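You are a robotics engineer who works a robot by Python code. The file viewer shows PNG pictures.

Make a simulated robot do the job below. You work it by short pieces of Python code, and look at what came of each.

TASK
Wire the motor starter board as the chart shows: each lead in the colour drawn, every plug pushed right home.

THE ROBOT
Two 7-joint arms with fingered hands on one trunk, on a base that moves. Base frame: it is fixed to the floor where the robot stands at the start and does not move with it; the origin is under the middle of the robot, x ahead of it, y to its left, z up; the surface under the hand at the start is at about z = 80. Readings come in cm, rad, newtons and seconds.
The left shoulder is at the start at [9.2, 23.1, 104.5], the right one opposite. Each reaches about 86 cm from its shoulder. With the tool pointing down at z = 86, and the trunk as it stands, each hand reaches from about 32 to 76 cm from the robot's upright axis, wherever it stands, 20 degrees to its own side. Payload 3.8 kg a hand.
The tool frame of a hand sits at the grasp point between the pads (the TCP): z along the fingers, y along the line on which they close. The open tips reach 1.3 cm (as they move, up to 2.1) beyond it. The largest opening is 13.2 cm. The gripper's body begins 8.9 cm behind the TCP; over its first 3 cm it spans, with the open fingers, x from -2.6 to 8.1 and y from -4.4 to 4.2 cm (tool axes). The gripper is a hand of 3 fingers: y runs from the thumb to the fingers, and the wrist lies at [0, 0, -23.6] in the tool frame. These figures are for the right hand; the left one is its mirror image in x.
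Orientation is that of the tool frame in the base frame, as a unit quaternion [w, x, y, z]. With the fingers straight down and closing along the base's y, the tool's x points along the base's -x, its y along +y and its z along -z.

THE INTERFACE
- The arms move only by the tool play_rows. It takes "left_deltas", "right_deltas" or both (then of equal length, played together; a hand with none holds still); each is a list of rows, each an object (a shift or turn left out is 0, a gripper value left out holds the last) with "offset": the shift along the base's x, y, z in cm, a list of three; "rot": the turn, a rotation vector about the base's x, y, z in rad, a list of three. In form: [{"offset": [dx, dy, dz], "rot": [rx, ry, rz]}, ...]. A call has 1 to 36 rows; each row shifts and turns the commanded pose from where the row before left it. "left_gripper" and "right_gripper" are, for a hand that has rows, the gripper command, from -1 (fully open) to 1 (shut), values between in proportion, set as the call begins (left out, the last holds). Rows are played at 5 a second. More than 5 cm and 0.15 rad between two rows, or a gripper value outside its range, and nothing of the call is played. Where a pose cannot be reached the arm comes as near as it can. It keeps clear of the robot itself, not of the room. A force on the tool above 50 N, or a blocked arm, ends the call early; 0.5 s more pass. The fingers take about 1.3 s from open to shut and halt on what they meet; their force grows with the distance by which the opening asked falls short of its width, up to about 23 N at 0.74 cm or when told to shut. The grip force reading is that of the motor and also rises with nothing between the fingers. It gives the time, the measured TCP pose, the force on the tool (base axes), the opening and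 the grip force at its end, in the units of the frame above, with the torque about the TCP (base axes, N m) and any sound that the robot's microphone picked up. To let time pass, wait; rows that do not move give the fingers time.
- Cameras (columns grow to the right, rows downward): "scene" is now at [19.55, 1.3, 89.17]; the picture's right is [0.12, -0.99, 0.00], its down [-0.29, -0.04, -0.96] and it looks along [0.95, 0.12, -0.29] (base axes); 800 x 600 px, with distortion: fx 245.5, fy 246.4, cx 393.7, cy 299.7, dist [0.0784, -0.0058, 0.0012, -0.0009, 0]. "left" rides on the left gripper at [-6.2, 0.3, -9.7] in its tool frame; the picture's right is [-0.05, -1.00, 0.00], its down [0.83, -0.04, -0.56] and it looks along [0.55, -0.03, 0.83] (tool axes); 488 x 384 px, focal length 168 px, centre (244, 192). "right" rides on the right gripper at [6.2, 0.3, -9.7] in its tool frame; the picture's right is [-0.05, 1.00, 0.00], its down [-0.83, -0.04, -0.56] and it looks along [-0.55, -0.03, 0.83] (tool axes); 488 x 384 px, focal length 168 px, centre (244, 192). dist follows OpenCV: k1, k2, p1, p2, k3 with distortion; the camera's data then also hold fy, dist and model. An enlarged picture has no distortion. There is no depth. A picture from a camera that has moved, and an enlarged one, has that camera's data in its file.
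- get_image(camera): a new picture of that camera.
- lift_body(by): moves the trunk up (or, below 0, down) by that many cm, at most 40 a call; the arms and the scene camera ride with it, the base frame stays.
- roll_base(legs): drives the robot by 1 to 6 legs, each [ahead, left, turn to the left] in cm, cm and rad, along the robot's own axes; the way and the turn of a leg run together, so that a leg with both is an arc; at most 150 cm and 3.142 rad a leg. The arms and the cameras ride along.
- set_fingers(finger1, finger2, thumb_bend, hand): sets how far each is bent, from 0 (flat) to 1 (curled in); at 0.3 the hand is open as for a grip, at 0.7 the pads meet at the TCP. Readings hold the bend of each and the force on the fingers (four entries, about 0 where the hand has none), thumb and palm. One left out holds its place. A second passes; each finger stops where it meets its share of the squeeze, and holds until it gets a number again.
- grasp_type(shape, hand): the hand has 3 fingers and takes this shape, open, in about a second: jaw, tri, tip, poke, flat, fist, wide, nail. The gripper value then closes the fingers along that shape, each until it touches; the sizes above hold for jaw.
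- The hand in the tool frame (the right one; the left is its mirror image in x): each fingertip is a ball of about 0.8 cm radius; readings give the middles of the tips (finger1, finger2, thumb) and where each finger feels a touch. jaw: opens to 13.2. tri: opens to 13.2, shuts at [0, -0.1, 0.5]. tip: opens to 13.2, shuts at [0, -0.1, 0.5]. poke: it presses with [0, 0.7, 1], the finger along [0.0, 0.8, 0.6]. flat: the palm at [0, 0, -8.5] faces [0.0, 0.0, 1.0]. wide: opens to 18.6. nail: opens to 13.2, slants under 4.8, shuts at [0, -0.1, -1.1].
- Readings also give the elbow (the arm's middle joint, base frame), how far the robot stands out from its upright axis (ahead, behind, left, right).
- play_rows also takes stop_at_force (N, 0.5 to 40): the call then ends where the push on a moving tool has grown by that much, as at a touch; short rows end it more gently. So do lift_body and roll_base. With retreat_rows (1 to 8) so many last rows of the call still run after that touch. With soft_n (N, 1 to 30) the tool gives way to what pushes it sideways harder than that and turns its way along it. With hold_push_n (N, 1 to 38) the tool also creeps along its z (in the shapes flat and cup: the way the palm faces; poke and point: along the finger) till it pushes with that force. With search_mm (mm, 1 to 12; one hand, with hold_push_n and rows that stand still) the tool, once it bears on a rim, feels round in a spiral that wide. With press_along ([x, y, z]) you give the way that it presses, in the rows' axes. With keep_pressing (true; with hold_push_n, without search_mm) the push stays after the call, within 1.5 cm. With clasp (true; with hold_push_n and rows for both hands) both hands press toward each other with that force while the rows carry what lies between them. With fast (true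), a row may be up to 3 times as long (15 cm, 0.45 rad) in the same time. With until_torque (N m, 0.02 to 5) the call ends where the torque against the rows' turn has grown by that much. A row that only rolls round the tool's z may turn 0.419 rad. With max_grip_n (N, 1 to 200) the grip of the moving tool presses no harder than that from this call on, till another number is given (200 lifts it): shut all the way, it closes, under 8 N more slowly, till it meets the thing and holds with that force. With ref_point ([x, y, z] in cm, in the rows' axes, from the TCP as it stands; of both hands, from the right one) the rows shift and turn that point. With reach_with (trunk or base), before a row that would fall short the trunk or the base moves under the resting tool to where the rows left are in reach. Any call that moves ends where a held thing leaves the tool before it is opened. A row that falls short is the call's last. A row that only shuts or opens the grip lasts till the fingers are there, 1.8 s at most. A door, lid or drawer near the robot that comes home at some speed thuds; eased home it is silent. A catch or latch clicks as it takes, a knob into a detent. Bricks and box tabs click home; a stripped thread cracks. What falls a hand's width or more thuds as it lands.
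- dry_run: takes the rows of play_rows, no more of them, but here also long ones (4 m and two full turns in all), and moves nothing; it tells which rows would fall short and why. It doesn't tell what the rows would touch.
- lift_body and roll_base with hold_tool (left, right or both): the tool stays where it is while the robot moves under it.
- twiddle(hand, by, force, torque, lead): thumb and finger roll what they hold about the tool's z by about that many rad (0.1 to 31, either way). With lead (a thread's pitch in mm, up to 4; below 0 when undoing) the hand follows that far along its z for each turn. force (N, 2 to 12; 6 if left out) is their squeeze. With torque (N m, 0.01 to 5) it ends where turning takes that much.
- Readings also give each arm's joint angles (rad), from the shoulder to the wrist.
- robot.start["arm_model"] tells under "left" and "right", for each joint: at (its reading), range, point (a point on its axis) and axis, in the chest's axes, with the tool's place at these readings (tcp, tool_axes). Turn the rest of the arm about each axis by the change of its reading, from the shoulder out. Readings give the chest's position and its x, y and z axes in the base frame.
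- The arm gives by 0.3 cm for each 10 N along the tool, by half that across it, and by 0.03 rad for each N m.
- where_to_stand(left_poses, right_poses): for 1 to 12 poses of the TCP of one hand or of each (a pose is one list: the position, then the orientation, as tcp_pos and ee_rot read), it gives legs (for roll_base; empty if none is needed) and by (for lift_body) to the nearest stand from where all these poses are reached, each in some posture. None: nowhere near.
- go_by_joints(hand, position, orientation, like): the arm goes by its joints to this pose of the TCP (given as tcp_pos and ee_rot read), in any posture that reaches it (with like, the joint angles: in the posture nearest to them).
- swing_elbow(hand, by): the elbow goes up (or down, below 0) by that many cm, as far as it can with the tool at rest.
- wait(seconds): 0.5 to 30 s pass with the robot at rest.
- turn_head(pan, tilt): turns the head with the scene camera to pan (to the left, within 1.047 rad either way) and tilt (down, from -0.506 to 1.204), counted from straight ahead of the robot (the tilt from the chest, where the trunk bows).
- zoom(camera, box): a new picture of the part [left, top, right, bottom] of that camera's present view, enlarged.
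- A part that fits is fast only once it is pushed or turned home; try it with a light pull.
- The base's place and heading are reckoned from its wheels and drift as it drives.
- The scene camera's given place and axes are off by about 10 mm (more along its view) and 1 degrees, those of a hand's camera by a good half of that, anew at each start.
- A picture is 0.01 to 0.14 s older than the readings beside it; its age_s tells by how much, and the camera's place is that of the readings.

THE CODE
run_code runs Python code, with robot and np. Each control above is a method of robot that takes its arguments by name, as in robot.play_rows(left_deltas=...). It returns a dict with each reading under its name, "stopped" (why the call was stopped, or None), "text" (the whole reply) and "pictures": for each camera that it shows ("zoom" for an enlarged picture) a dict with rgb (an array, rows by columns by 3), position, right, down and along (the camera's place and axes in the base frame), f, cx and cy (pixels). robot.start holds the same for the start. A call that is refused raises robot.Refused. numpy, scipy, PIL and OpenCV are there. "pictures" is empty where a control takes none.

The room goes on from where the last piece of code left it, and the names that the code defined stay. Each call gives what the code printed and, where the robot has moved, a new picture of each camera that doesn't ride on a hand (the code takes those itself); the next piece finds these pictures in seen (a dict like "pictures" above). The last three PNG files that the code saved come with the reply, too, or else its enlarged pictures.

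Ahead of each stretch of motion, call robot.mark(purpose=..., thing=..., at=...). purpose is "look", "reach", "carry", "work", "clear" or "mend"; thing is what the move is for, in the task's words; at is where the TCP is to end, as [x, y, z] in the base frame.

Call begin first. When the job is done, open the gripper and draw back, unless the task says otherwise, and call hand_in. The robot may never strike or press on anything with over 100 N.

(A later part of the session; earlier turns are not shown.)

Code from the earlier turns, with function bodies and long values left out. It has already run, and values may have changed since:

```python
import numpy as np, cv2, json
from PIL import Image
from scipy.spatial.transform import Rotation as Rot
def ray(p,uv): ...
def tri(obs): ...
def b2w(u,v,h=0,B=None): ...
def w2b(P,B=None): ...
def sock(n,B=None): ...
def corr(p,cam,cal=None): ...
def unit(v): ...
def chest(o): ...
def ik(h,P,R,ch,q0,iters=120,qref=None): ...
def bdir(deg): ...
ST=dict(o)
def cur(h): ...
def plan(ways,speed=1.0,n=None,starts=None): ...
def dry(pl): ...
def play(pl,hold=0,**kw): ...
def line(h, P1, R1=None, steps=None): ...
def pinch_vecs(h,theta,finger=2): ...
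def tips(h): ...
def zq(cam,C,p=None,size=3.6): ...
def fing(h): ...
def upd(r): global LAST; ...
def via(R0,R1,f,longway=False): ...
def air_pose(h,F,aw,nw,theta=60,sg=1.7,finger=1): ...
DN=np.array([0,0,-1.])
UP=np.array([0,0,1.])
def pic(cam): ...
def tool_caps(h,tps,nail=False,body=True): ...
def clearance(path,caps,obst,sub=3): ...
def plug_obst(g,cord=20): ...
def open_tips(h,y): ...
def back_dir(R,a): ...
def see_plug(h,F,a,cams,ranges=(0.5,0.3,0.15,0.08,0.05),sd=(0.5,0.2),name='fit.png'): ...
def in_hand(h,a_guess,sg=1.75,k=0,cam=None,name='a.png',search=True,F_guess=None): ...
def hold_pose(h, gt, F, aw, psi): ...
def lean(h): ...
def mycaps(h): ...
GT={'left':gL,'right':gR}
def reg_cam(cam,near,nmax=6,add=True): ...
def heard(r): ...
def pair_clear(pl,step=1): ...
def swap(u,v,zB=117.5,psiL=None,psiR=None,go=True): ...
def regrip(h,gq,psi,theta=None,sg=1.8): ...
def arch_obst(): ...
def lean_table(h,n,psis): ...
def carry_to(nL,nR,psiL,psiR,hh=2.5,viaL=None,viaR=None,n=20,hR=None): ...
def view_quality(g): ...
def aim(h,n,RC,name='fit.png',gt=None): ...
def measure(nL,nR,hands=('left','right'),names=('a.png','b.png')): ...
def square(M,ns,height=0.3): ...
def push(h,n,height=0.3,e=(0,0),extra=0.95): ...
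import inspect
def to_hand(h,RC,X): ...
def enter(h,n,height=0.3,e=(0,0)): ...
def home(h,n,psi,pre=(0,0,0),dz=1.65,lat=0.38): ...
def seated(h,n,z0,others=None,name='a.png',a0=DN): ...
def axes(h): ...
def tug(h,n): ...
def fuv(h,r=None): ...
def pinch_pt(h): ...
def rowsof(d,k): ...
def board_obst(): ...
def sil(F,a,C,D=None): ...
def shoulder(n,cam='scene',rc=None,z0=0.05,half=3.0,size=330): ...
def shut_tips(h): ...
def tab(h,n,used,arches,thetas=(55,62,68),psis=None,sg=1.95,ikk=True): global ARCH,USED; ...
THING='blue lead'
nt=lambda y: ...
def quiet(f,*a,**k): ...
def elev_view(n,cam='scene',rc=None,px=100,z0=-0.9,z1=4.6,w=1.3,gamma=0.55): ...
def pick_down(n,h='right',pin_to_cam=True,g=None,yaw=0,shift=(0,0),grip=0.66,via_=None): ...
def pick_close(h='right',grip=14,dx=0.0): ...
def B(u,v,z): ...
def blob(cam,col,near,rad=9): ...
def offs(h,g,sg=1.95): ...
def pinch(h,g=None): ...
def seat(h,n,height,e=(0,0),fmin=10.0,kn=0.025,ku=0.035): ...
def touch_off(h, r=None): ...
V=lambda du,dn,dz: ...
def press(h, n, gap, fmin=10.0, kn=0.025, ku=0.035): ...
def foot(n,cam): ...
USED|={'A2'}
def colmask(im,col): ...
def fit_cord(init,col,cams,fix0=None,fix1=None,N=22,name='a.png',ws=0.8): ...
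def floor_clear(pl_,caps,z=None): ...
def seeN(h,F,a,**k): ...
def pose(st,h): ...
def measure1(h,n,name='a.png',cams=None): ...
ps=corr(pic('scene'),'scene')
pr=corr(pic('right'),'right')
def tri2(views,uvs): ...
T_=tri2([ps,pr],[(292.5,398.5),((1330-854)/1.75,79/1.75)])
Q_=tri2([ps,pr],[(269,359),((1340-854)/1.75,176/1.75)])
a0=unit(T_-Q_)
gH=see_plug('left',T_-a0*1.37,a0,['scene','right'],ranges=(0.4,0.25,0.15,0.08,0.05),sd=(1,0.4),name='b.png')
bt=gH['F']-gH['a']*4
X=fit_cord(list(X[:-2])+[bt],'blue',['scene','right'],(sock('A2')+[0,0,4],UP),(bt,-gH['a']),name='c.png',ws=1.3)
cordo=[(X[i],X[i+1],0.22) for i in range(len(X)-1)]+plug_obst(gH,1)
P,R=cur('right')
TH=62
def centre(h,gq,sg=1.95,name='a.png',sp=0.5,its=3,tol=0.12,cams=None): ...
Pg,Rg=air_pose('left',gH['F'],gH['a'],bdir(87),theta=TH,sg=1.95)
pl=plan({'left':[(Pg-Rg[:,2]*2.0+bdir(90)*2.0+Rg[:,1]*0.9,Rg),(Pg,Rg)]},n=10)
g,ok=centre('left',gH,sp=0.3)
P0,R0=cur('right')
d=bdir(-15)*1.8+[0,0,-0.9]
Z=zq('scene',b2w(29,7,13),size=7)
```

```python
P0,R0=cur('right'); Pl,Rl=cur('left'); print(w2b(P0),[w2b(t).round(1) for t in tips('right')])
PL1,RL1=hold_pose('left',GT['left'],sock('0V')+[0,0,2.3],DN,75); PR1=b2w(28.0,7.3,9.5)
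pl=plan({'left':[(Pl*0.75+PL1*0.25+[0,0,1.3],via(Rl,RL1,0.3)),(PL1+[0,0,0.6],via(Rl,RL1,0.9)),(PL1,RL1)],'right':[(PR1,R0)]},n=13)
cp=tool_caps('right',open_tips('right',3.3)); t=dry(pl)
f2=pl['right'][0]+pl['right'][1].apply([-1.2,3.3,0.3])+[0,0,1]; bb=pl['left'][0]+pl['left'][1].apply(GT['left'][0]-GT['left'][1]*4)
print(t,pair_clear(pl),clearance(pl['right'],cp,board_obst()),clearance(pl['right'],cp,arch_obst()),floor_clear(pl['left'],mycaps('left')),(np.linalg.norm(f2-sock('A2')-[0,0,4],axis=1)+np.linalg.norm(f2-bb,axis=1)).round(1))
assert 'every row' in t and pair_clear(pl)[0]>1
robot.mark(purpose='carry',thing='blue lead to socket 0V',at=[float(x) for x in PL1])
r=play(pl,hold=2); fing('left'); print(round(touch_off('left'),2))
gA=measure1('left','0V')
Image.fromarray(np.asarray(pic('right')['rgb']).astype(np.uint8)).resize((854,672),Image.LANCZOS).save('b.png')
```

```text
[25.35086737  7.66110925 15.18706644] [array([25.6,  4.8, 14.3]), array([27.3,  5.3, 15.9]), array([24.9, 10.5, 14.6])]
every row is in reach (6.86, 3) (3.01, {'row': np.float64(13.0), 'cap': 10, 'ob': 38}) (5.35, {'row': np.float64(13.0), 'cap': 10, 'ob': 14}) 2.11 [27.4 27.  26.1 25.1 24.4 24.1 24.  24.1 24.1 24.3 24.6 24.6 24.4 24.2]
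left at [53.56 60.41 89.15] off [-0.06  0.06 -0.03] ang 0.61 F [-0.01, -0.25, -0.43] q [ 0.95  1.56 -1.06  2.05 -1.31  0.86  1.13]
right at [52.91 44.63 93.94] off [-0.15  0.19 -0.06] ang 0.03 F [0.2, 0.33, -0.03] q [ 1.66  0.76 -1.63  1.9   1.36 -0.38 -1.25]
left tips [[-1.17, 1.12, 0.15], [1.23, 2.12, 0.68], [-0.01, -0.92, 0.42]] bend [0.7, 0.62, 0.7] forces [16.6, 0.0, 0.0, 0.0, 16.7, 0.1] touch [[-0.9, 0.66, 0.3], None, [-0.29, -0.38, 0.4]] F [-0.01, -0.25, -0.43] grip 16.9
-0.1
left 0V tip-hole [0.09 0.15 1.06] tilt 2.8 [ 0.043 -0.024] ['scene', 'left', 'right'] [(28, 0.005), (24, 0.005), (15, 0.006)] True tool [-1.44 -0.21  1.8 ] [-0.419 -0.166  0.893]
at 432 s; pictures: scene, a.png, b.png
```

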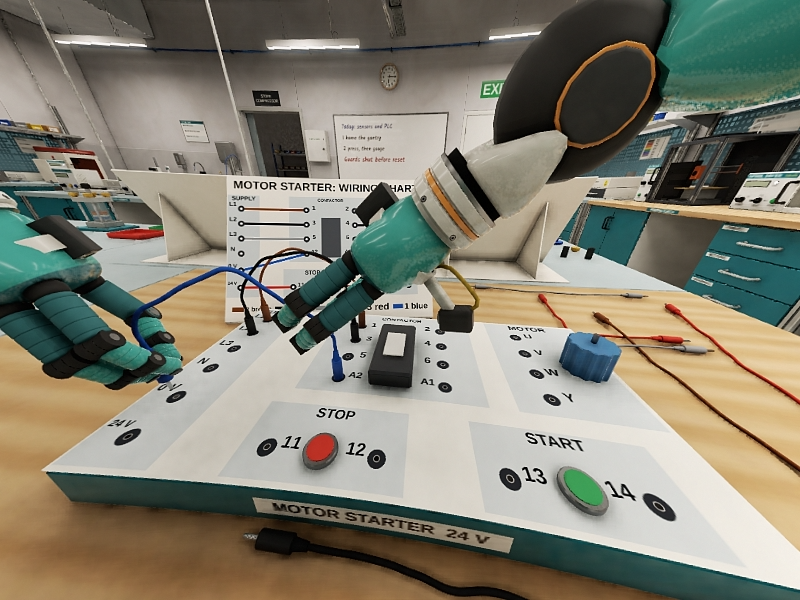

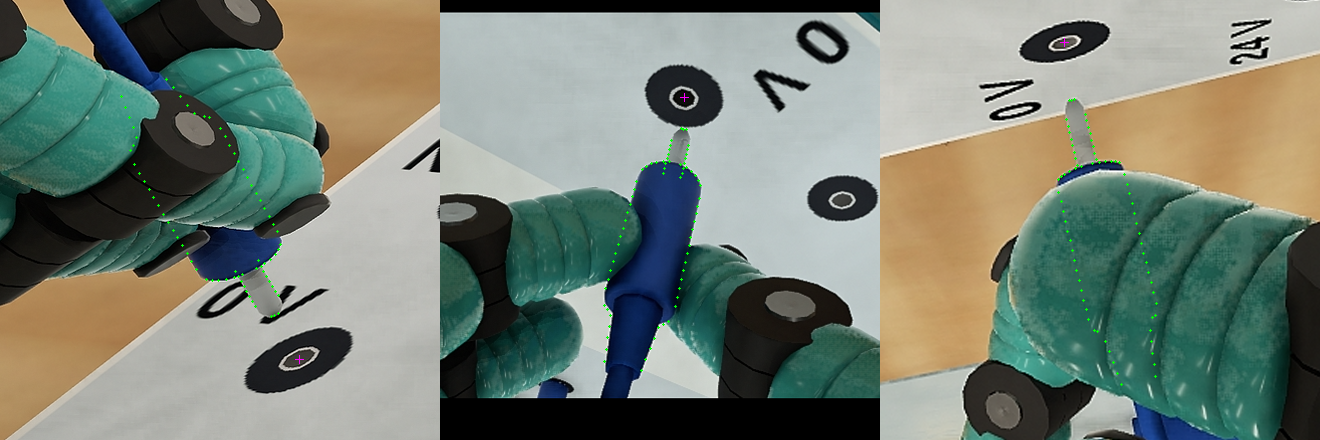

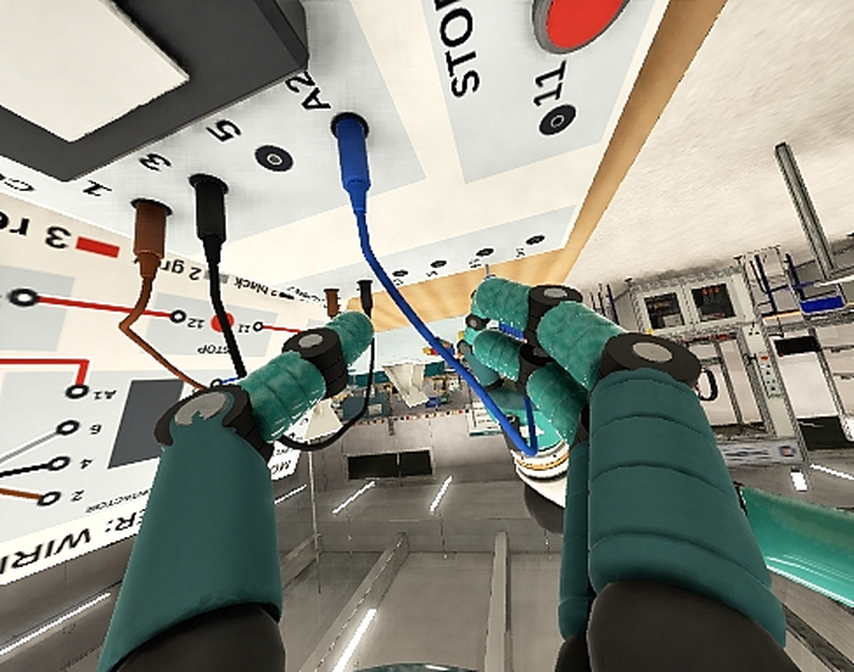

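```python
def insert(h,n,gA,name='a.png',**k):
    quiet(square,{h:gA},{h:n}); g2=measure1(h,n,name)
    if g2['ok'] and np.linalg.norm(g2['err'][:2])<0.35 and g2['tilt']<4.5 and -0.05<g2['err'][2]<0.8:
        return seat(h,n,g2['err'][2],g2['err'][:2]*0.8,**k),g2
    print('not aligned'); return None,g2
ok,g2=insert('left','0V',gA,ku=0.025); print(ok)
if ok: im0=elev_view('0V','left',px=110); Image.fromarray(im0).save('b.png')
```

```text
left 0V tip-hole [ 0.01 -0.01  0.28] tilt 0.4 [ 0.003 -0.007] ['scene', 'left', 'right'] [(29, 0.006), (27, 0.005), (31, 0.004)] True tool [-1.43 -0.21  1.8 ] [-0.414 -0.165  0.895]
left 0V entry pinch moved [-0.04 -0.09] gap~ 0.67 F [0.7 0.8 5.1] None [] [17.6, 16.7] off -0.15
left 0V push pinch moved [-0.11 -0.06] gap~ -0.16 F [1.7 0.1 8.8] None ['heard: snap'] [18.9, 17.0] off -0.06
left 0V more pinch moved [-0.11 -0.08] gap~ -0.26 F [ 0.3 -0.3 12.8] None [] [18.9, 18.6] off 0.18
True
at 438 s; pictures: scene, a.png, b.png
```

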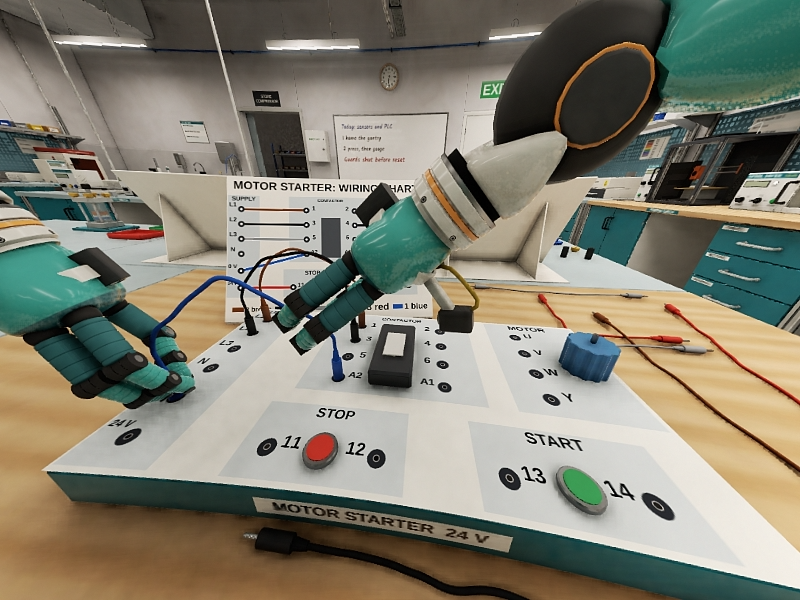

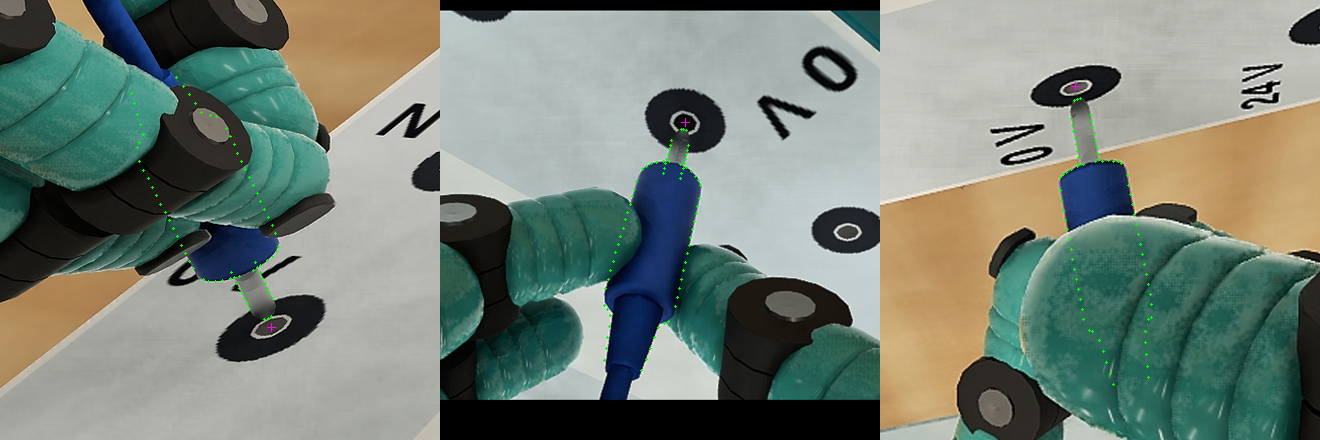

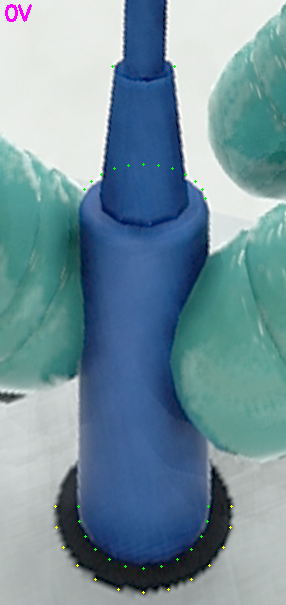

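```python
def tug(h,n,ref=None,want=3.0,ku=0.028,name='b.png',f=None):
    pic(h); uw,nw=axes(h); V=lambda du,dn,dz: uw*du+nw*dn+[0,0,-dz]; k=h+'_deltas'; f=fuv(h) if f is None else f; c0=pinch_pt(h)
    ims=[elev_view(n,h,px=110) if ref is None else ref]
    robot.mark(purpose='work',thing=f'{THING}: light pull on the plug in {n}',at=[float(x) for x in cur(h)[0]+[0,0,0.2]])
    df=f[2]+0.8; d=V(ku*df+np.clip(0.08*f[0],-0.12,0.12),-0.02*df+np.clip(0.04*f[1],-0.08,0.08),-df/17.5); m=3
    for it in range(4):
        r=upd(robot.play_rows(**{k:rowsof(d,m)+[{}]*2})); pic(h); f=fuv(h); rose=(pinch_pt(h)-c0)[2]
        print(h,n,'pull',f.round(1),'rose',round(rose,2),heard(r))
        if f[2]<-want+0.4 or rose>0.5 or heard(r): break
        df=f[2]+want+0.3; d=V(ku*df*0.7+np.clip(0.08*f[0],-0.1,0.1),-0.015*df+np.clip(0.04*f[1],-0.06,0.06),-max(df/19,0.08)); m=1
    ims.append(elev_view(n,h,px=110)); Image.fromarray(np.hstack(ims)).save(name)
    A,B_=[cv2.cvtColor(i[20:230,90:196],cv2.COLOR_RGB2GRAY).astype(np.float32) for i in ims]
    return f,rose
f,rose=tug('left','0V',im0)
```

```text
left 0V pull [-5.   1.4 -2. ] rose 0.17 []
left 0V pull [-3.9  2.1 -2.2] rose 0.29 []
left 0V pull [-2.7  1.2 -2.5] rose 0.33 []
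left 0V pull [-1.7  1.7 -3.8] rose 0.28 []
at 441 s; pictures: scene, b.png
```

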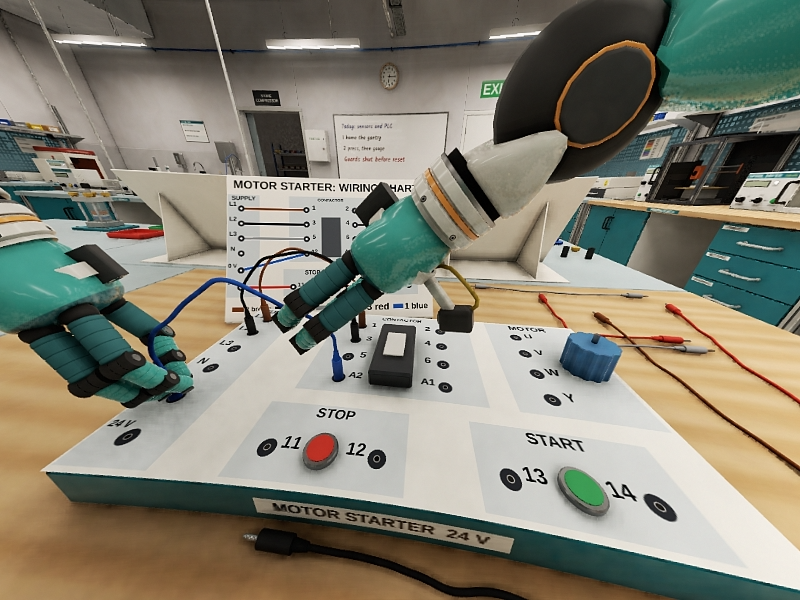

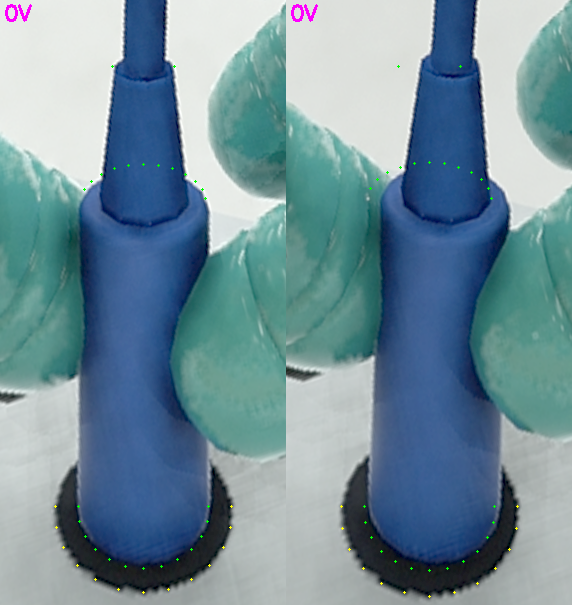

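```python
h='left'; uw,nw=axes(h); V=lambda du,dn,dz: uw*du+nw*dn+[0,0,-dz]
r=upd(robot.play_rows(left_deltas=rowsof(V(-0.16,0.13,0.03),1)+[{}]*3)); pic(h); print(fuv(h).round(1),heard(r))
Image.fromarray(np.hstack([im0,elev_view('0V',h,px=110)])).save('b.png')
init=[sock('A2')+[0,0,4],b2w(28,8.5,7),b2w(31,6,11),b2w(35,3.5,13),b2w(40,3.5,11.5),b2w(43.5,4.3,8),sock('0V')+[0,0,4]]
X=fit_cord(init,'blue',['scene','right','left'],(sock('A2')+[0,0,4],UP),(sock('0V')+[0,0,4],UP),name='c.png',ws=1.3); print(np.array([w2b(x) for x in X[::2]]).round(1)); print([w2b(t).round(1) for t in tips('right')])
```

```text
[-0.7 -0.  -4.4] []
length 28.5 [14, 11, 11]
[[27.5  9.   4. ]
 [28.   8.9  6.6]
 [29.1  7.8  8.7]
 [30.6  6.5 10.6]
 [32.3  5.4 12.4]
 [34.5  4.9 13.9]
 [37.   4.6 13.2]
 [39.1  4.1 11.5]
 [41.2  3.7  9.8]
 [43.1  4.   7.8]
 [43.9  4.4  5.3]]
[array([28.3,  4.5,  8.6]), array([30. ,  5. , 10.3]), array([27.7, 10.2,  9. ])]
at 442 s; pictures: scene, b.png
```

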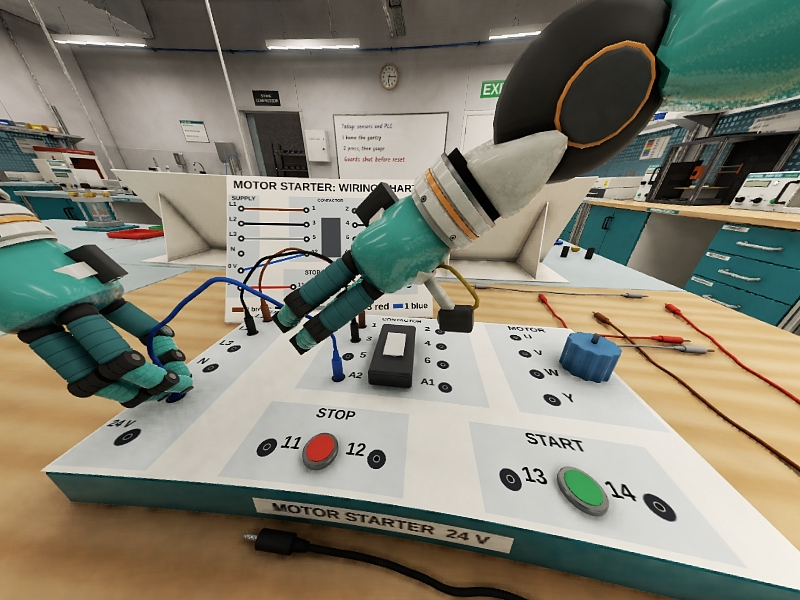

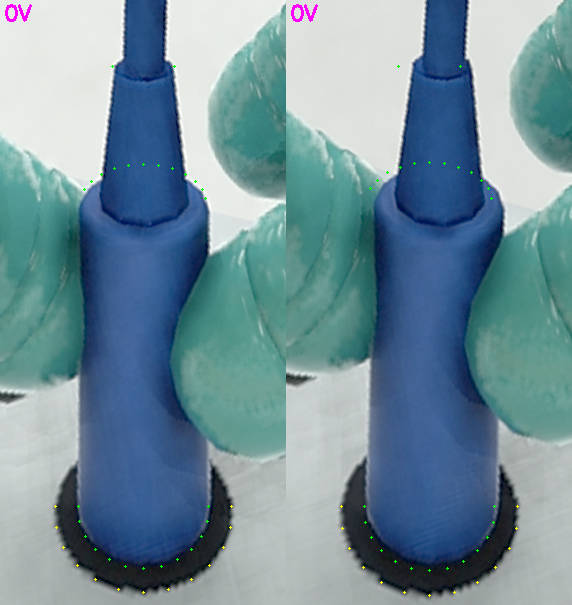

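```python
USED|={'0V'}; CORDS={'blue':X.copy()}
_ao=arch_obst
def arch_obst(skip=()):
    O=_ao()
    for k,Xc in CORDS.items():
        if k not in skip: O+=[(Xc[i],Xc[i+1],0.25) for i in range(len(Xc)-1)]
    return O
def tabx(h,n,psis,th=58,sg=1.95,op=1.9):
    global USED
    old=USED; USED=set(USED)-{n}
    try:
        O=board_obst(); AO=arch_obst(); out=[]
        for psi in psis:
            P,R=air_pose(h,sock(n),DN,bdir(psi),theta=th,sg=sg); cp=tool_caps(h,open_tips(h,op)); d=back_dir(R,DN)
            path=(np.array([P,P+d*1.5+[0,0,1.5],P+d*4.5+[0,0,4]]),Rot.from_matrix([R]*3))
            q,e,mm,_=ik(h,P,R,chest(ST),ST[h+'_joint angles'],60)
            out.append(f'{psi}:{clearance(path,cp,O)[0]:.1f}/a{clearance(path,cp,AO)[0]:.1f}'+(f' m{mm:.2f}' if e<0.3 else ' X'))
        print(h,n,th,' | '.join(out))
    finally: USED=old
for th in (58,66):
    tabx('right','3',(-50,-65,-80,-90,-100),th); tabx('right','1',(-70,-80,-90,-100,-115,-130),th)
    tabx('left','L2',(45,60,75,90),th); tabx('left','L1',(70,80,90,100,115,130),th)
```

```text
right 3 58 -50:0.3/a0.5 m0.85 | -65:0.4/a0.5 m0.90 | -80:0.6/a0.6 m0.91 | -90:0.5/a0.6 m0.89 | -100:0.2/a0.6 m0.85
right 1 58 -70:-1.0/a-1.3 m0.85 | -80:-1.0/a-0.9 m0.84 | -90:-0.7/a-0.5 m0.81 | -100:-0.3/a-0.2 m0.74 | -115:0.4/a0.2 m0.52 | -130:0.2/a0.2 X
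left L2 58 45:1.9/a0.5 m0.66 | 60:1.4/a0.5 m0.77 | 75:0.9/a0.5 m0.92 | 90:0.5/a0.6 m0.95
left L1 58 70:-1.0/a-1.3 m1.06 | 80:-1.0/a-0.9 m1.00 | 90:-0.7/a-0.5 m0.87 | 100:-0.3/a-0.2 m0.75 | 115:0.4/a0.2 m0.56 | 130:0.2/a0.2 m0.35
right 3 66 -50:0.5/a0.4 m0.79 | -65:0.7/a0.7 m0.83 | -80:0.7/a0.7 m0.84 | -90:0.5/a0.7 m0.83 | -100:0.2/a0.4 m0.80
right 1 66 -70:-0.8/a-1.4 m0.77 | -80:-1.1/a-1.2 m0.76 | -90:-0.8/a-0.8 m0.74 | -100:-0.5/a-0.8 m0.69 | -115:0.1/a-0.4 m0.57 | -130:-0.1/a-0.1 X
left L2 66 45:1.9/a0.3 m0.71 | 60:1.4/a0.7 m0.79 | 75:0.9/a0.7 m0.90 | 90:0.5/a0.7 m0.92
left L1 66 70:-0.8/a-1.4 m1.02 | 80:-1.1/a-1.2 m0.95 | 90:-0.8/a-0.8 m0.87 | 100:-0.5/a-0.8 m0.78 | 115:0.1/a-0.4 m0.65 | 130:-0.1/a-0.1 m0.52
at 442 s; pictures: none, as the robot has not moved
```

```python
def obst_for(n):
    global USED
    old=USED; USED=set(USED)-{n}
    try: O=board_obst()
    finally: USED=old
    return O,arch_obst()
def best_way(h,n,psis,ths=(58,),op=1.9,sg=1.95,show=4):
    O,AO=obst_for(n); own=[(sock(n)+[0,0,0.6],sock(n)+[0,0,2.2],0.59),(sock(n),sock(n)+[0,0,4],0.3)]; cp=tool_caps(h,open_tips(h,op)); out=[]; sgn=1 if h=='left' else -1
    for th in ths:
      for psi in psis:
        P,R=air_pose(h,sock(n),DN,bdir(psi),theta=th,sg=sg); q,e,mm,_=ik(h,P,R,chest(ST),ST[h+'_joint angles'],60)
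        if e>0.3 or mm<0.3: continue
        for dpsi in (-25,-10,0,10,20):
          for up in (0.8,1.6):
            d=bdir(psi+sgn*dpsi); path=(np.array([P,P+(d+UP*up)*1.5,P+(d+UP*up)*3.8]),Rot.from_matrix([R]*3))
            c=(clearance(path,cp,O,2)[0],clearance(path,cp,AO,2)[0],clearance(path,cp,own,2)[0]); out.append((min(c[0],c[1]+0.3,c[2]+0.3)+0.01*sum(c),psi,th,dpsi,up,c,round(mm,2)))
    out.sort(key=lambda z:-z[0])
    for o_ in out[:show]: print(h,n,o_[1:])
    _,psi,th,dpsi,up,c,mm=out[0]; return dict(psi=psi,th=th,d=bdir(psi+sgn*dpsi)+UP*up)
W={}
W['3']=best_way('right','3',(-70,-80,-90),(58,64),show=2); W['1']=best_way('right','1',(-90,-100,-110,-120),(52,58,64),show=3)
W['L2']=best_way('left','L2',(55,70,85),(58,),show=2); W['L1']=best_way('left','L1',(90,100,110,120),(52,58,64),show=3)
```

```text
right 3 (-80, 64, -25, 0.8, (0.73, 0.56, 0.53), np.float64(0.86))
right 3 (-70, 64, -25, 0.8, (0.71, 0.55, 0.53), np.float64(0.85))
right 1 (-110, 52, -25, 1.6, (0.35, 0.4, 0.58), np.float64(0.62))
right 1 (-110, 52, -25, 0.8, (0.35, 0.42, 0.47), np.float64(0.62))
right 1 (-110, 52, -10, 0.8, (0.35, 0.04, 0.13), np.float64(0.62))
left L2 (70, 58, -25, 0.8, (1.03, 0.45, 0.49), np.float64(0.87))
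left L2 (55, 58, -25, 0.8, (1.55, 0.44, 0.49), np.float64(0.73))
left L1 (120, 52, -25, 1.6, (0.42, 0.45, 0.58), np.float64(0.35))
left L1 (120, 52, -25, 0.8, (0.42, 0.43, 0.47), np.float64(0.35))
left L1 (120, 52, -10, 1.6, (0.42, 0.06, 0.58), np.float64(0.35))
at 442 s; pictures: none, as the robot has not moved
```

```python
def grip_pose(h,n,sg=1.95,dz=0.05):
    w=W[n]; P,R=air_pose(h,sock(n)+[0,0,dz],DN,bdir(w['psi']),theta=w['th'],sg=sg); return P,R,w['d']
PL_,RL_,dL=grip_pose('left','L2'); PR_,RR_,dR=grip_pose('right','3'); Pl,Rl=cur('left'); P0,R0=cur('right')
dl=bdir(55)
pl=plan({'left':[(Pl+dl*1.6+[0,0,1.3],Rl),(Pl+bdir(75)*5+[0,0,4],Rl),(PL_+dL*4.2,RL_),(PL_,RL_)],
         'right':[(P0+bdir(-78)*4+[0,0,0.8],via(R0,RR_,0.1)),(b2w(21.5,9.5,9.5),via(R0,RR_,0.7)),(PR_+dR*4.0,RR_),(PR_,RR_)]},n=18)
print(dry(pl),pair_clear(pl))
USED-={'0V','L2','3'}
for h,op in (('left',2.0),('right',2.0)):
    cp=tool_caps(h,open_tips(h,op)); p_=(pl[h][0][2:],pl[h][1][2:]); print(h,clearance(p_,cp,board_obst()),clearance(p_,cp,arch_obst()),clearance(p_,cp,[(sock(n)+[0,0,0.6],sock(n)+[0,0,2.2],0.59) for n in ('0V','L2','3')]))
USED|={'0V','L2','3'}
print(clearance((pl['right'][0][:5],pl['right'][1][:5]),tool_caps('right',open_tips('right',3.0)),arch_obst()))
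```

```text
every row is in reach (9.06, 18)
left (1.01, {'row': np.float64(16.0), 'cap': 10, 'ob': 30}) (0.47, {'row': np.float64(1.3), 'cap': 5, 'ob': 36}) (0.68, {'row': np.float64(16.0), 'cap': 0, 'ob': 1})
right (0.69, {'row': np.float64(16.0), 'cap': 10, 'ob': 29}) (0.64, {'row': np.float64(13.3), 'cap': 5, 'ob': 15}) (0.67, {'row': np.float64(16.0), 'cap': 0, 'ob': 2})
(0.82, {'row': np.float64(0.0), 'cap': 5, 'ob': 22})
at 442 s; pictures: scene
```

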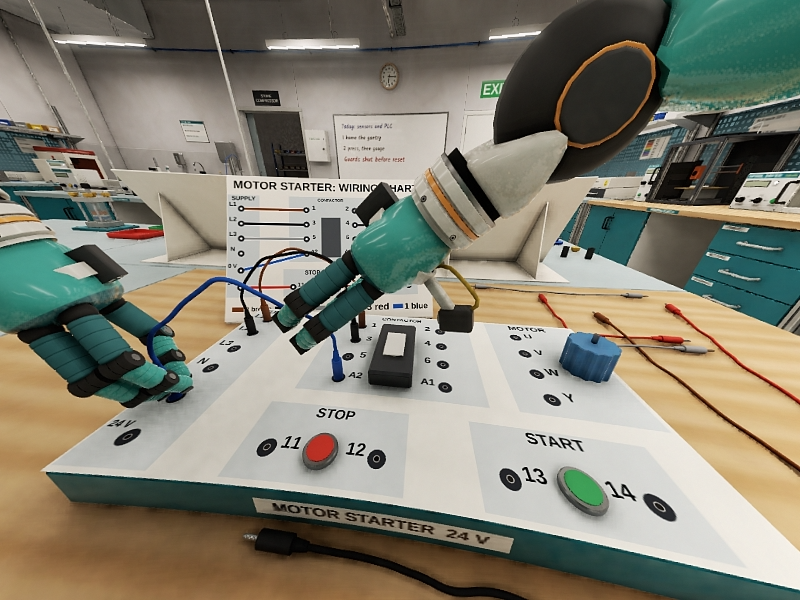

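```python
def lead_in(pl,h=None,dz=0.0):
    # one still row first, so that the fingers open before the hand leaves
    out={}
    for k,(P,R) in pl.items():
        P1=P[:1]-([0,0,dz] if k==h or h=='both' else 0); out[k]=(np.vstack([P[:1],P1,P[1:]]),Rot.from_quat(np.vstack([R.as_quat()[:1],R.as_quat()])))
    return out
pl=plan({'left':[(Pl+dl*1.6+[0,0,1.3],Rl),(Pl+bdir(75)*5+[0,0,4],Rl),(PL_+dL*4.2,RL_)],
         'right':[(P0+bdir(-78)*4+[0,0,0.8],via(R0,RR_,0.1)),(b2w(21.5,9.5,9.5),via(R0,RR_,0.7)),(PR_+dR*4.0,RR_)]},n=12)
robot.mark(purpose='clear',thing='blue lead',at=[float(x) for x in PL_+dL*4.2])
r=play(lead_in(pl,'left',0.15),left_gripper=0.63); print(heard(r))
X=fit_cord(CORDS['blue'],'blue',['scene','right','left'],(sock('A2')+[0,0,4],UP),(sock('0V')+[0,0,4],UP),name='c.png',ws=1.3); print(np.abs(X-CORDS['blue']).max()); CORDS['blue']=X
def plug_rel(h,n,gap=0.05,sg=1.95):
    # where the seated plug is, in this hand's own terms, from the sockets its camera sees
    rc=quiet(reg_cam,h,[n],4); Fh=to_hand(h,{h:rc},sock(n)+[0,0,gap]); P,R=cur(h); a,n_,u,c=pinch_vecs(h,TH,1)
    d=R.T@(Fh+[0,0,sg]-P)-c; return Fh,np.array([d@a,d@n_,d@u]),rc['n']
for h,n in (('left','L2'),('right','3')): Fh,e,k=plug_rel(h,n); print(h,(Fh-sock(n)).round(2),k)
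```

```text
left at [63.77 61.45 90.59] off [ 0.08 -0.11  0.16] ang 0.26 F [0.1, 0.4, -0.1] q [ 1.04  1.46 -1.07  1.76 -1.24  0.84  1.3 ]
right at [59.8  39.48 90.04] off [-0.23  0.01 -0.19] ang 0.41 F [1.4, 0.8, 0.6] q [ 1.74  0.61 -1.65  1.58  1.58 -0.74 -1.04]
[]
length 28.8 [22, 14, 10]
0.6228371636113366
left [ 0.   -0.02  0.04] 4
right [-0.01 -0.13  0.01] 4
at 445 s; pictures: scene
```

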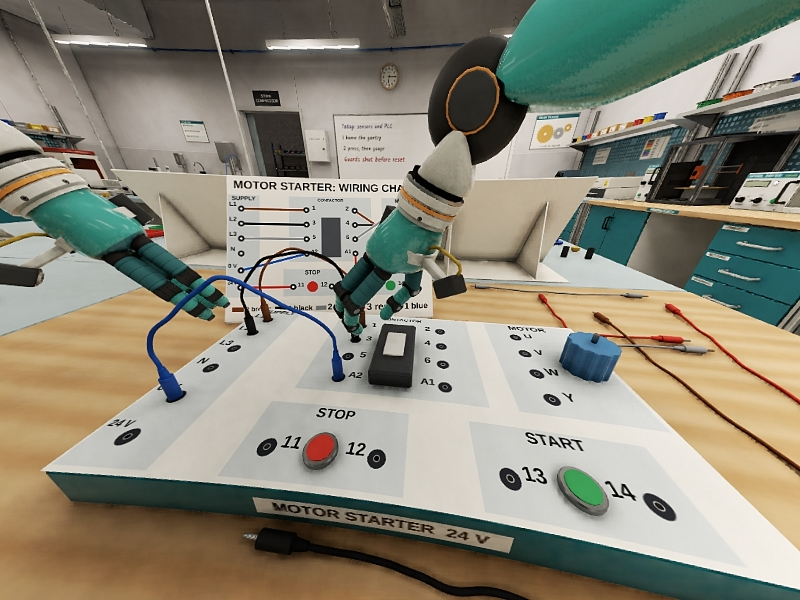

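```python
THING='black lead'
def go_in(pairs,n_=6,grip=0.62,gaps=None):
    ways={}
    for h,n in pairs.items():
        Fh,e,k=plug_rel(h,n,(gaps or {}).get(n,0.05)); w=W[n]; ways[h]=[air_pose(h,Fh,DN,bdir(w['psi']),theta=w['th'],sg=1.95)]
    robot.mark(purpose='reach',thing=f'{THING}: its plugs in '+' and '.join(pairs.values()),at=[float(x) for x in list(ways.values())[0][0][0]])
    r=quiet(play,plan(ways,n=n_),hold=2,**{h+'_gripper':grip for h in pairs}); print(r['stopped'],[r.get(h+'_touch') for h in pairs])
    rows={}
    for h,n in pairs.items():
        Fh,e,k=plug_rel(h,n,(gaps or {}).get(n,0.05)); print(h,n,'off (a,n,u)',e.round(2),k); P,R=cur(h); a,nn,u,c=pinch_vecs(h,TH,1)
        d=R@(a*e[0]+nn*e[1]+u*e[2]) if (abs(e[1])>0.12 or abs(e[0])>0.22 or abs(e[2])>0.2) else np.zeros(3); rows[h+'_deltas']=(d,rowsof(d,1)+[{}]*2)
    if any(np.linalg.norm(v[0])>0 for v in rows.values()):
        r=upd(robot.play_rows(**{k:v[1] for k,v in rows.items()}))
        for h,n in pairs.items(): print(h,n,'off (a,n,u)',plug_rel(h,n,(gaps or {}).get(n,0.05))[1].round(2))
TH=60
go_in({'left':'L2','right':'3'})
Image.fromarray(np.hstack([elev_view('L2','left',px=110),elev_view('3','right',px=110)])).save('b.png')
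```

```text
None [None, None]
left L2 off (a,n,u) [-0.01  0.01 -0.05] 3
right 3 off (a,n,u) [ 0.11 -0.18 -0.08] 2
left L2 off (a,n,u) [ 0.01 -0.01 -0.06]
right 3 off (a,n,u) [0.05 0.1  0.01]
at 448 s; pictures: scene, b.png
```

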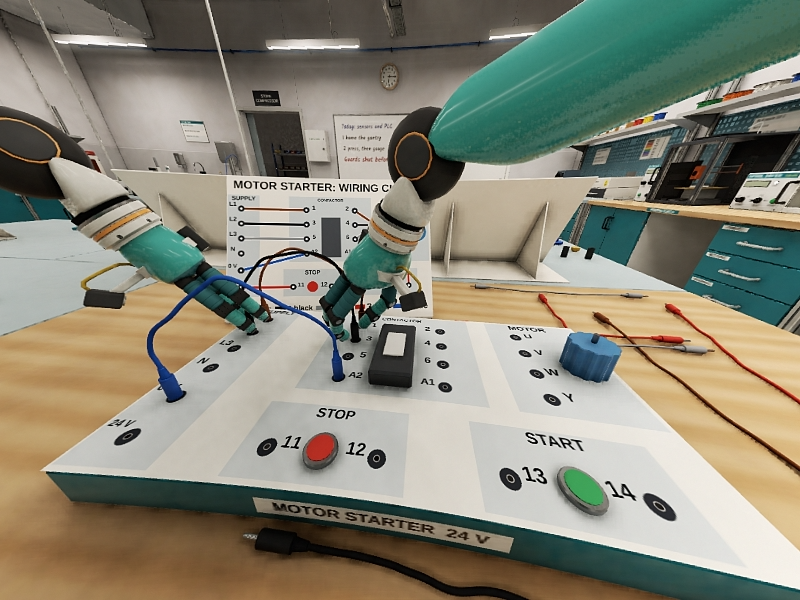

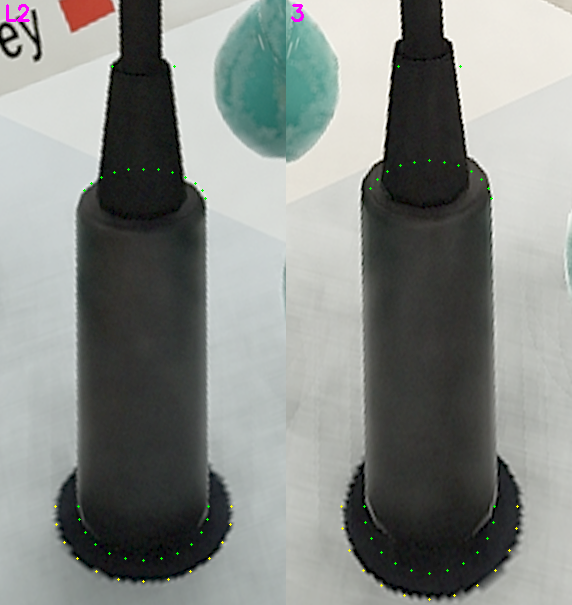

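```python
def tug(h,n,ref=None,want=3.0,name='b.png',f=None):
    pic(h); uw,nw=axes(h); V=lambda du,dn,dz: uw*du+nw*dn+[0,0,-dz]; k=h+'_deltas'; f=fuv(h) if f is None else f; c0=pinch_pt(h)
    ims=[elev_view(n,h,px=110) if ref is None else ref]
    robot.mark(purpose='work',thing=f'{THING}: light pull on the plug in {n}',at=[float(x) for x in cur(h)[0]+[0,0,0.2]])
    df=f[2]+(1.0 if f[2]>4 else 2.2); d=V(0.008*df+np.clip(0.08*f[0],-0.12,0.12),-0.013*df+np.clip(0.05*f[1],-0.08,0.08),-df/17.5); m=3 if df>5 else 1
    for it in range(5):
        r=upd(robot.play_rows(**{k:rowsof(d,m)+[{}]*2})); pic(h); f=fuv(h); rose=(pinch_pt(h)-c0)[2]; side=np.hypot(f[0],f[1])
        print(h,n,'pull',f.round(1),'rose',round(rose,2),heard(r))
        if (f[2]<-want+0.2 and side<1.3) or f[2]<-want-1.3 and side<1.8 or rose>0.5 or heard(r): break
        df=np.clip(f[2]+want+0.3,-1.5,3); d=V(np.clip(0.1*f[0],-0.2,0.2),np.clip(0.06*f[1],-0.12,0.12),-df/22); m=1
    ims.append(elev_view(n,h,px=110)); Image.fromarray(np.hstack(ims)).save(name)
    return f,rose
def unseat(h,n,up=1.05):
    pic(h); uw,nw=axes(h); f=fuv(h); c0=pinch_pt(h); d=uw*np.clip(0.1*f[0],-0.15,0.15)+nw*np.clip(0.04*f[1],-0.06,0.06)
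    robot.mark(purpose='mend',thing=f'{THING}: lift the plug clear of the spring in {n}',at=[float(x) for x in cur(h)[0]+[0,0,up]])
    r=upd(robot.play_rows(**{h+'_deltas':rowsof(d+[0,0,up*0.25],1)+rowsof([0,0,up*0.75],3)+[{}]*2})); pic(h); rose=(pinch_pt(h)-c0)[2]
    print(h,n,'lifted',round(rose,2),fuv(h).round(1),heard(r)); return rose,any('pop' in x for x in heard(r))
pinch('left'); print(round(touch_off('left'),2)); fL=tug('left','L2',name='a.png')
pinch('right'); print(round(touch_off('right'),2)); rose,pop=unseat('right','3',1.0)
Image.fromarray(elev_view('3','right',px=110)).save('b.png')
```

```text
left tips [[-1.15, 0.98, 0.2], [1.21, 2.12, 0.64], [0.02, -1.05, 0.44]] bend [0.7, 0.62, 0.7] forces [12.3, 0.1, 0.0, 0.0, 13.5, 0.1] touch [[-0.85, 0.62, 0.25], None, [-0.31, -0.41, 0.42]] F [-0.24, -0.14, -0.31] grip 13.1
-0.14
left L2 pull [-1.3  0.  -0.2] rose 0.03 []
left L2 pull [ 0.9  0.6 -5. ] rose 0.28 []
right tips [[1.2, 1.01, 0.24], [-1.21, 1.92, 0.52], [-0.01, -0.9, 0.53]] bend [0.7, 0.63, 0.7] forces [12.2, 0.0, 0.1, 0.0, 12.8, 0.1] touch [[0.98, 0.46, 0.13], None, [0.41, -0.44, 0.43]] F [-0.33, 0.74, 0.15] grip 12.3
0.28
right 3 lifted 1.22 [ 0.1 -0.2  0.1] ['heard: pop']
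at 454 s; pictures: scene, a.png, b.png
```

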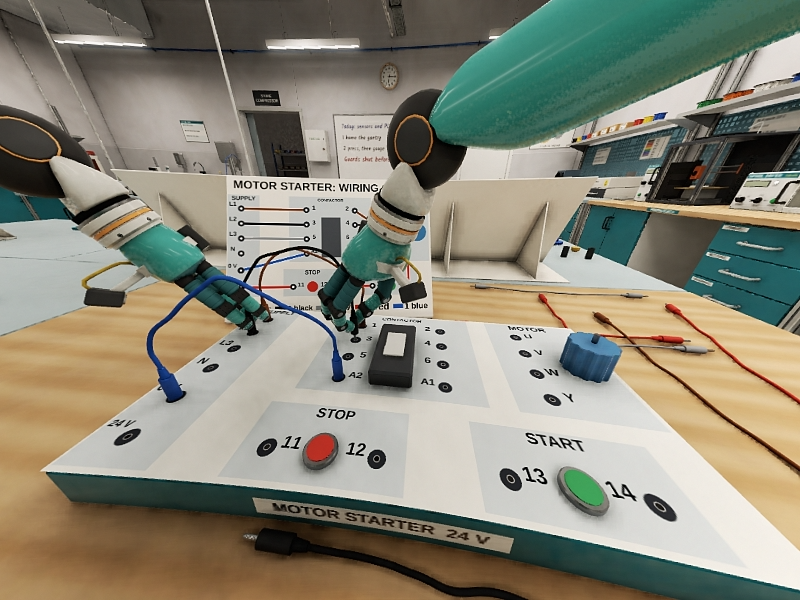

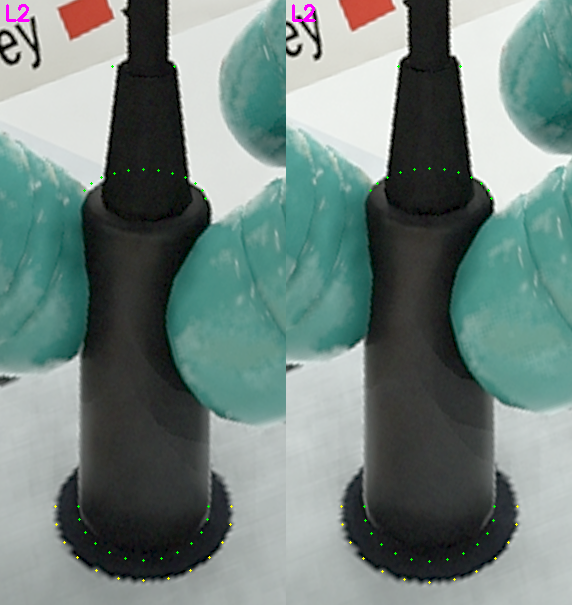

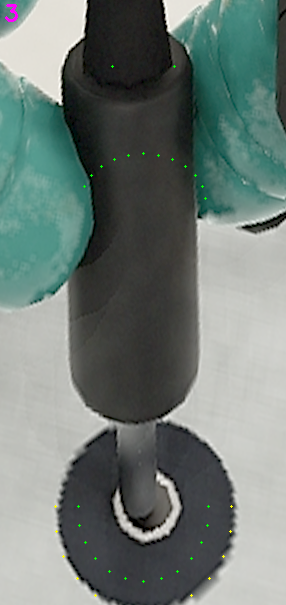

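```python
r=upd(robot.play_rows(left_deltas=rowsof([0,0,-0.25],1)+[{}])); print(fuv('left').round(1))
h='right'; GT[h]=in_hand(h,DN,sg=1.85,name=None)['t']; g2=measure1(h,'3')
if g2['ok'] and np.linalg.norm(g2['err'][:2])<0.25 and g2['tilt']<4.5:
    ok=seat(h,'3',g2['err'][2],g2['err'][:2]*0.8,ku=0.025); print(ok); im0=elev_view('3',h,px=110); Image.fromarray(im0).save('b.png'); fing(h)
```

```text
[1.  1.1 0.7]
right in hand: F [62.42 42.22 85.66] a [ 0.034 -0.038 -0.999] tool [ 1.48 -0.3   2.  ] [ 0.408 -0.202  0.89 ] [60] 0.32 s -1.97 off [0.01 0.13 0.03] a.u -0.05 theta 63
right 3 tip-hole [ 0.08  0.02 -0.21] tilt 3.9 [ 0.066 -0.01 ] ['scene', 'right', 'left'] [(28, 0.006), (25, 0.004), (8, 0.017)] True tool [ 1.47 -0.29  1.98] [ 0.369 -0.199  0.908]
right 3 entry pinch moved [-0.4   0.14] gap~ 0.55 F [ 1.1 -0.8  5.8] stopped in row 10 (right hand): the force on the tool changed by as much as was asked; the commanded pose now lies on the row's line, as far along as the tool got [] [11.8, 12.6] off 0.25
False
right tips [[1.21, 0.68, 0.05], [-1.21, 1.92, 0.52], [-0.01, -1.1, 0.52]] bend [0.72, 0.63, 0.7] forces [11.8, 0.0, 0.0, 0.0, 12.6, 0.0] touch [[0.87, 0.12, 0.05], None, [0.5, -0.71, 0.39]] F [-0.71, 1.12, 5.82] grip 12.5
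at 457 s; pictures: scene, a.png, b.png
```

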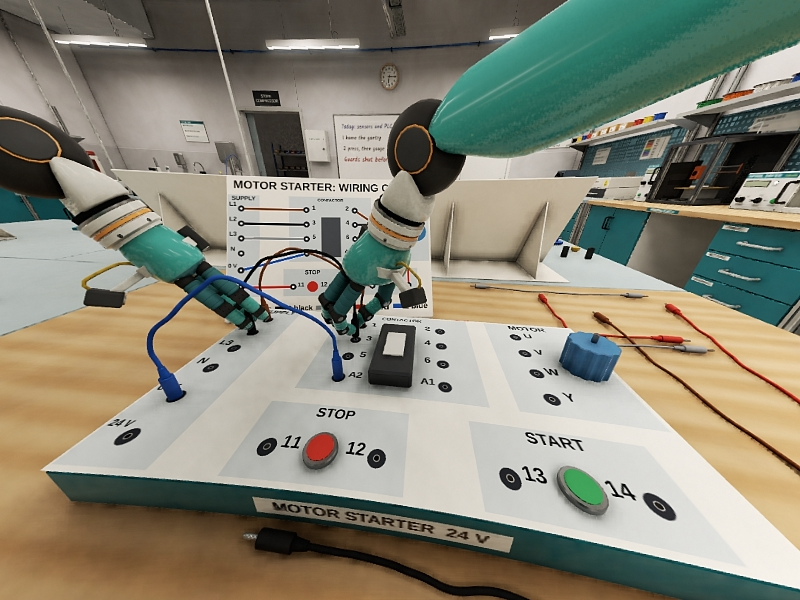

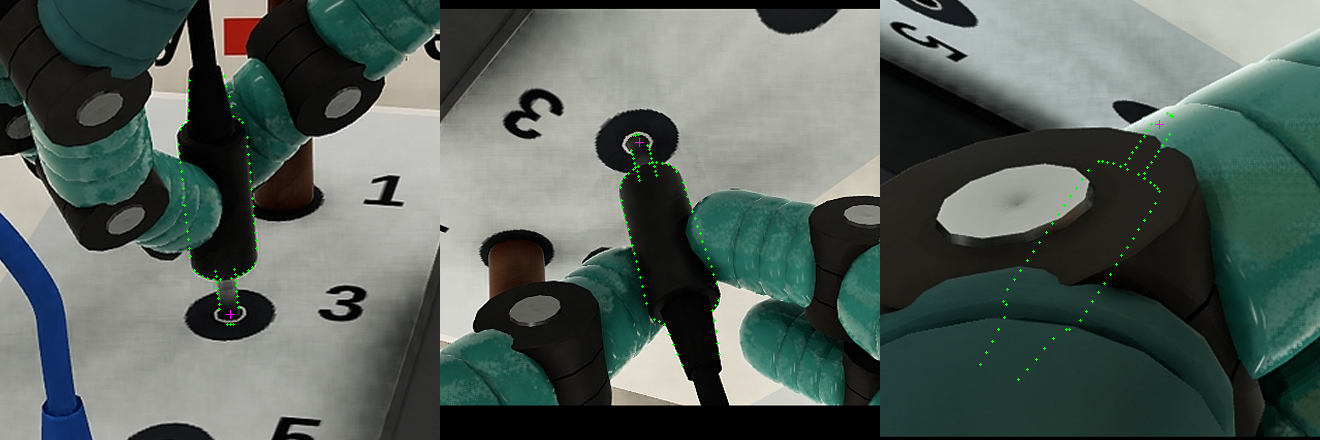

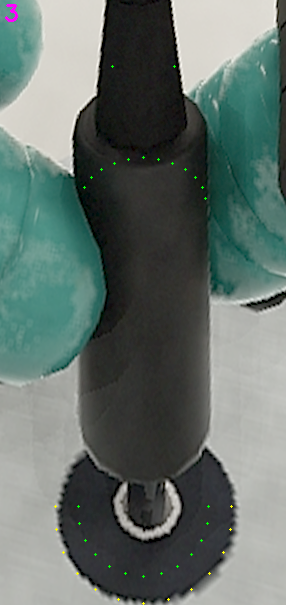

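```python
r=upd(robot.set_fingers(finger1=0.78,thumb_bend=0.71,hand=h)); fing(h); print(fuv(h).round(1),round(touch_off(h),2))
def finish(h,n,gap,fmin=10.0,kn=0.025,ku=0.028,snap=False):
    pic(h); uw,nw=axes(h); c0=pinch_pt(h); k=h+'_deltas'; V=lambda du,dn,dz: uw*du+nw*dn+[0,0,-dz]
    def rep(tag,r):
        pic(h); d=pinch_pt(h)-c0; f=fuv(h,r); print(h,n,tag,'pinch moved',np.round([d@uw,d@nw],2),'gap~',round(gap+d[2],2),'F',f.round(1),r['stopped'],heard(r),r[h+'_finger forces'][::4],'off',round(touch_off(h,r),2)); return f
    fb=lambda f:(np.clip(0.10*f[0],-0.18,0.18),np.clip(0.05*f[1],-0.1,0.1))
    f=fuv(h); b=fb(f); df=max(8.5-f[2],1.5)
    rows=rowsof(V(-ku*df+b[0],kn*df+b[1],0.07*df),2)+rowsof(V(-0.04,0.02,gap+0.03),3)+[{}]*2
    r=upd(robot.play_rows(**{k:rows})); f=rep('push',r); snap=any('snap' in x for x in heard(r))
    for it in range(3):
        if (snap and f[2]>fmin) or f[2]>14 or r[h+'_finger forces'][0]<9 or r['stopped']: break
        b=fb(f); r=upd(robot.play_rows(**{k:rowsof(V(-0.03+b[0],0.02+b[1],0.14 if snap else 0.2),1)+[{}]*2})); f=rep('more',r); snap|=any('snap' in x for x in heard(r))
    return snap
ok=finish(h,'3',0.58,fmin=9.5); im0=elev_view('3',h,px=110); Image.fromarray(im0).save('b.png'); fing(h)
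```

```text
right tips [[1.24, 0.82, -0.09], [-1.21, 1.92, 0.52], [-0.1, -1.01, 0.43]] bend [0.71, 0.63, 0.69] forces [14.0, 0.0, 0.0, 0.0, 14.0, 0.0] touch [[1.0, 0.39, 0.14], None, [0.4, -0.6, 0.3]] F [0.44, 0.06, 0.15] grip 14.0
[-0.4 -0.2  0.2] 0.12
right 3 push pinch moved [-0.15  0.02] gap~ 0.05 F [ 2.4 -1.1 14. ] None [] [16.7, 13.0] off 0.16
right 3 more pinch moved [-0.02 -0.08] gap~ 0.06 F [ 1.7 -2.9 12.4] None [] [14.1, 11.8] off 0.47
right 3 more pinch moved [ 0.05 -0.22] gap~ -0.29 F [-0.1 -3.2 12.7] None [] [15.8, 15.3] off 0.51
right 3 more pinch moved [ 0.05 -0.18] gap~ -0.59 F [-0.2 -1.5 10.2] None ['heard: snap'] [15.1, 14.3] off 0.35
right tips [[1.25, 0.93, -0.01], [-1.21, 1.92, 0.52], [0.05, -0.88, 0.42]] bend [0.72, 0.63, 0.69] forces [15.1, 0.0, 0.1, 0.0, 14.3, 0.1] touch [[0.98, 0.53, -0.08], None, [0.5, -0.6, 0.21]] F [0.69, 1.3, 10.16] grip 14.4
at 462 s; pictures: scene, b.png
```

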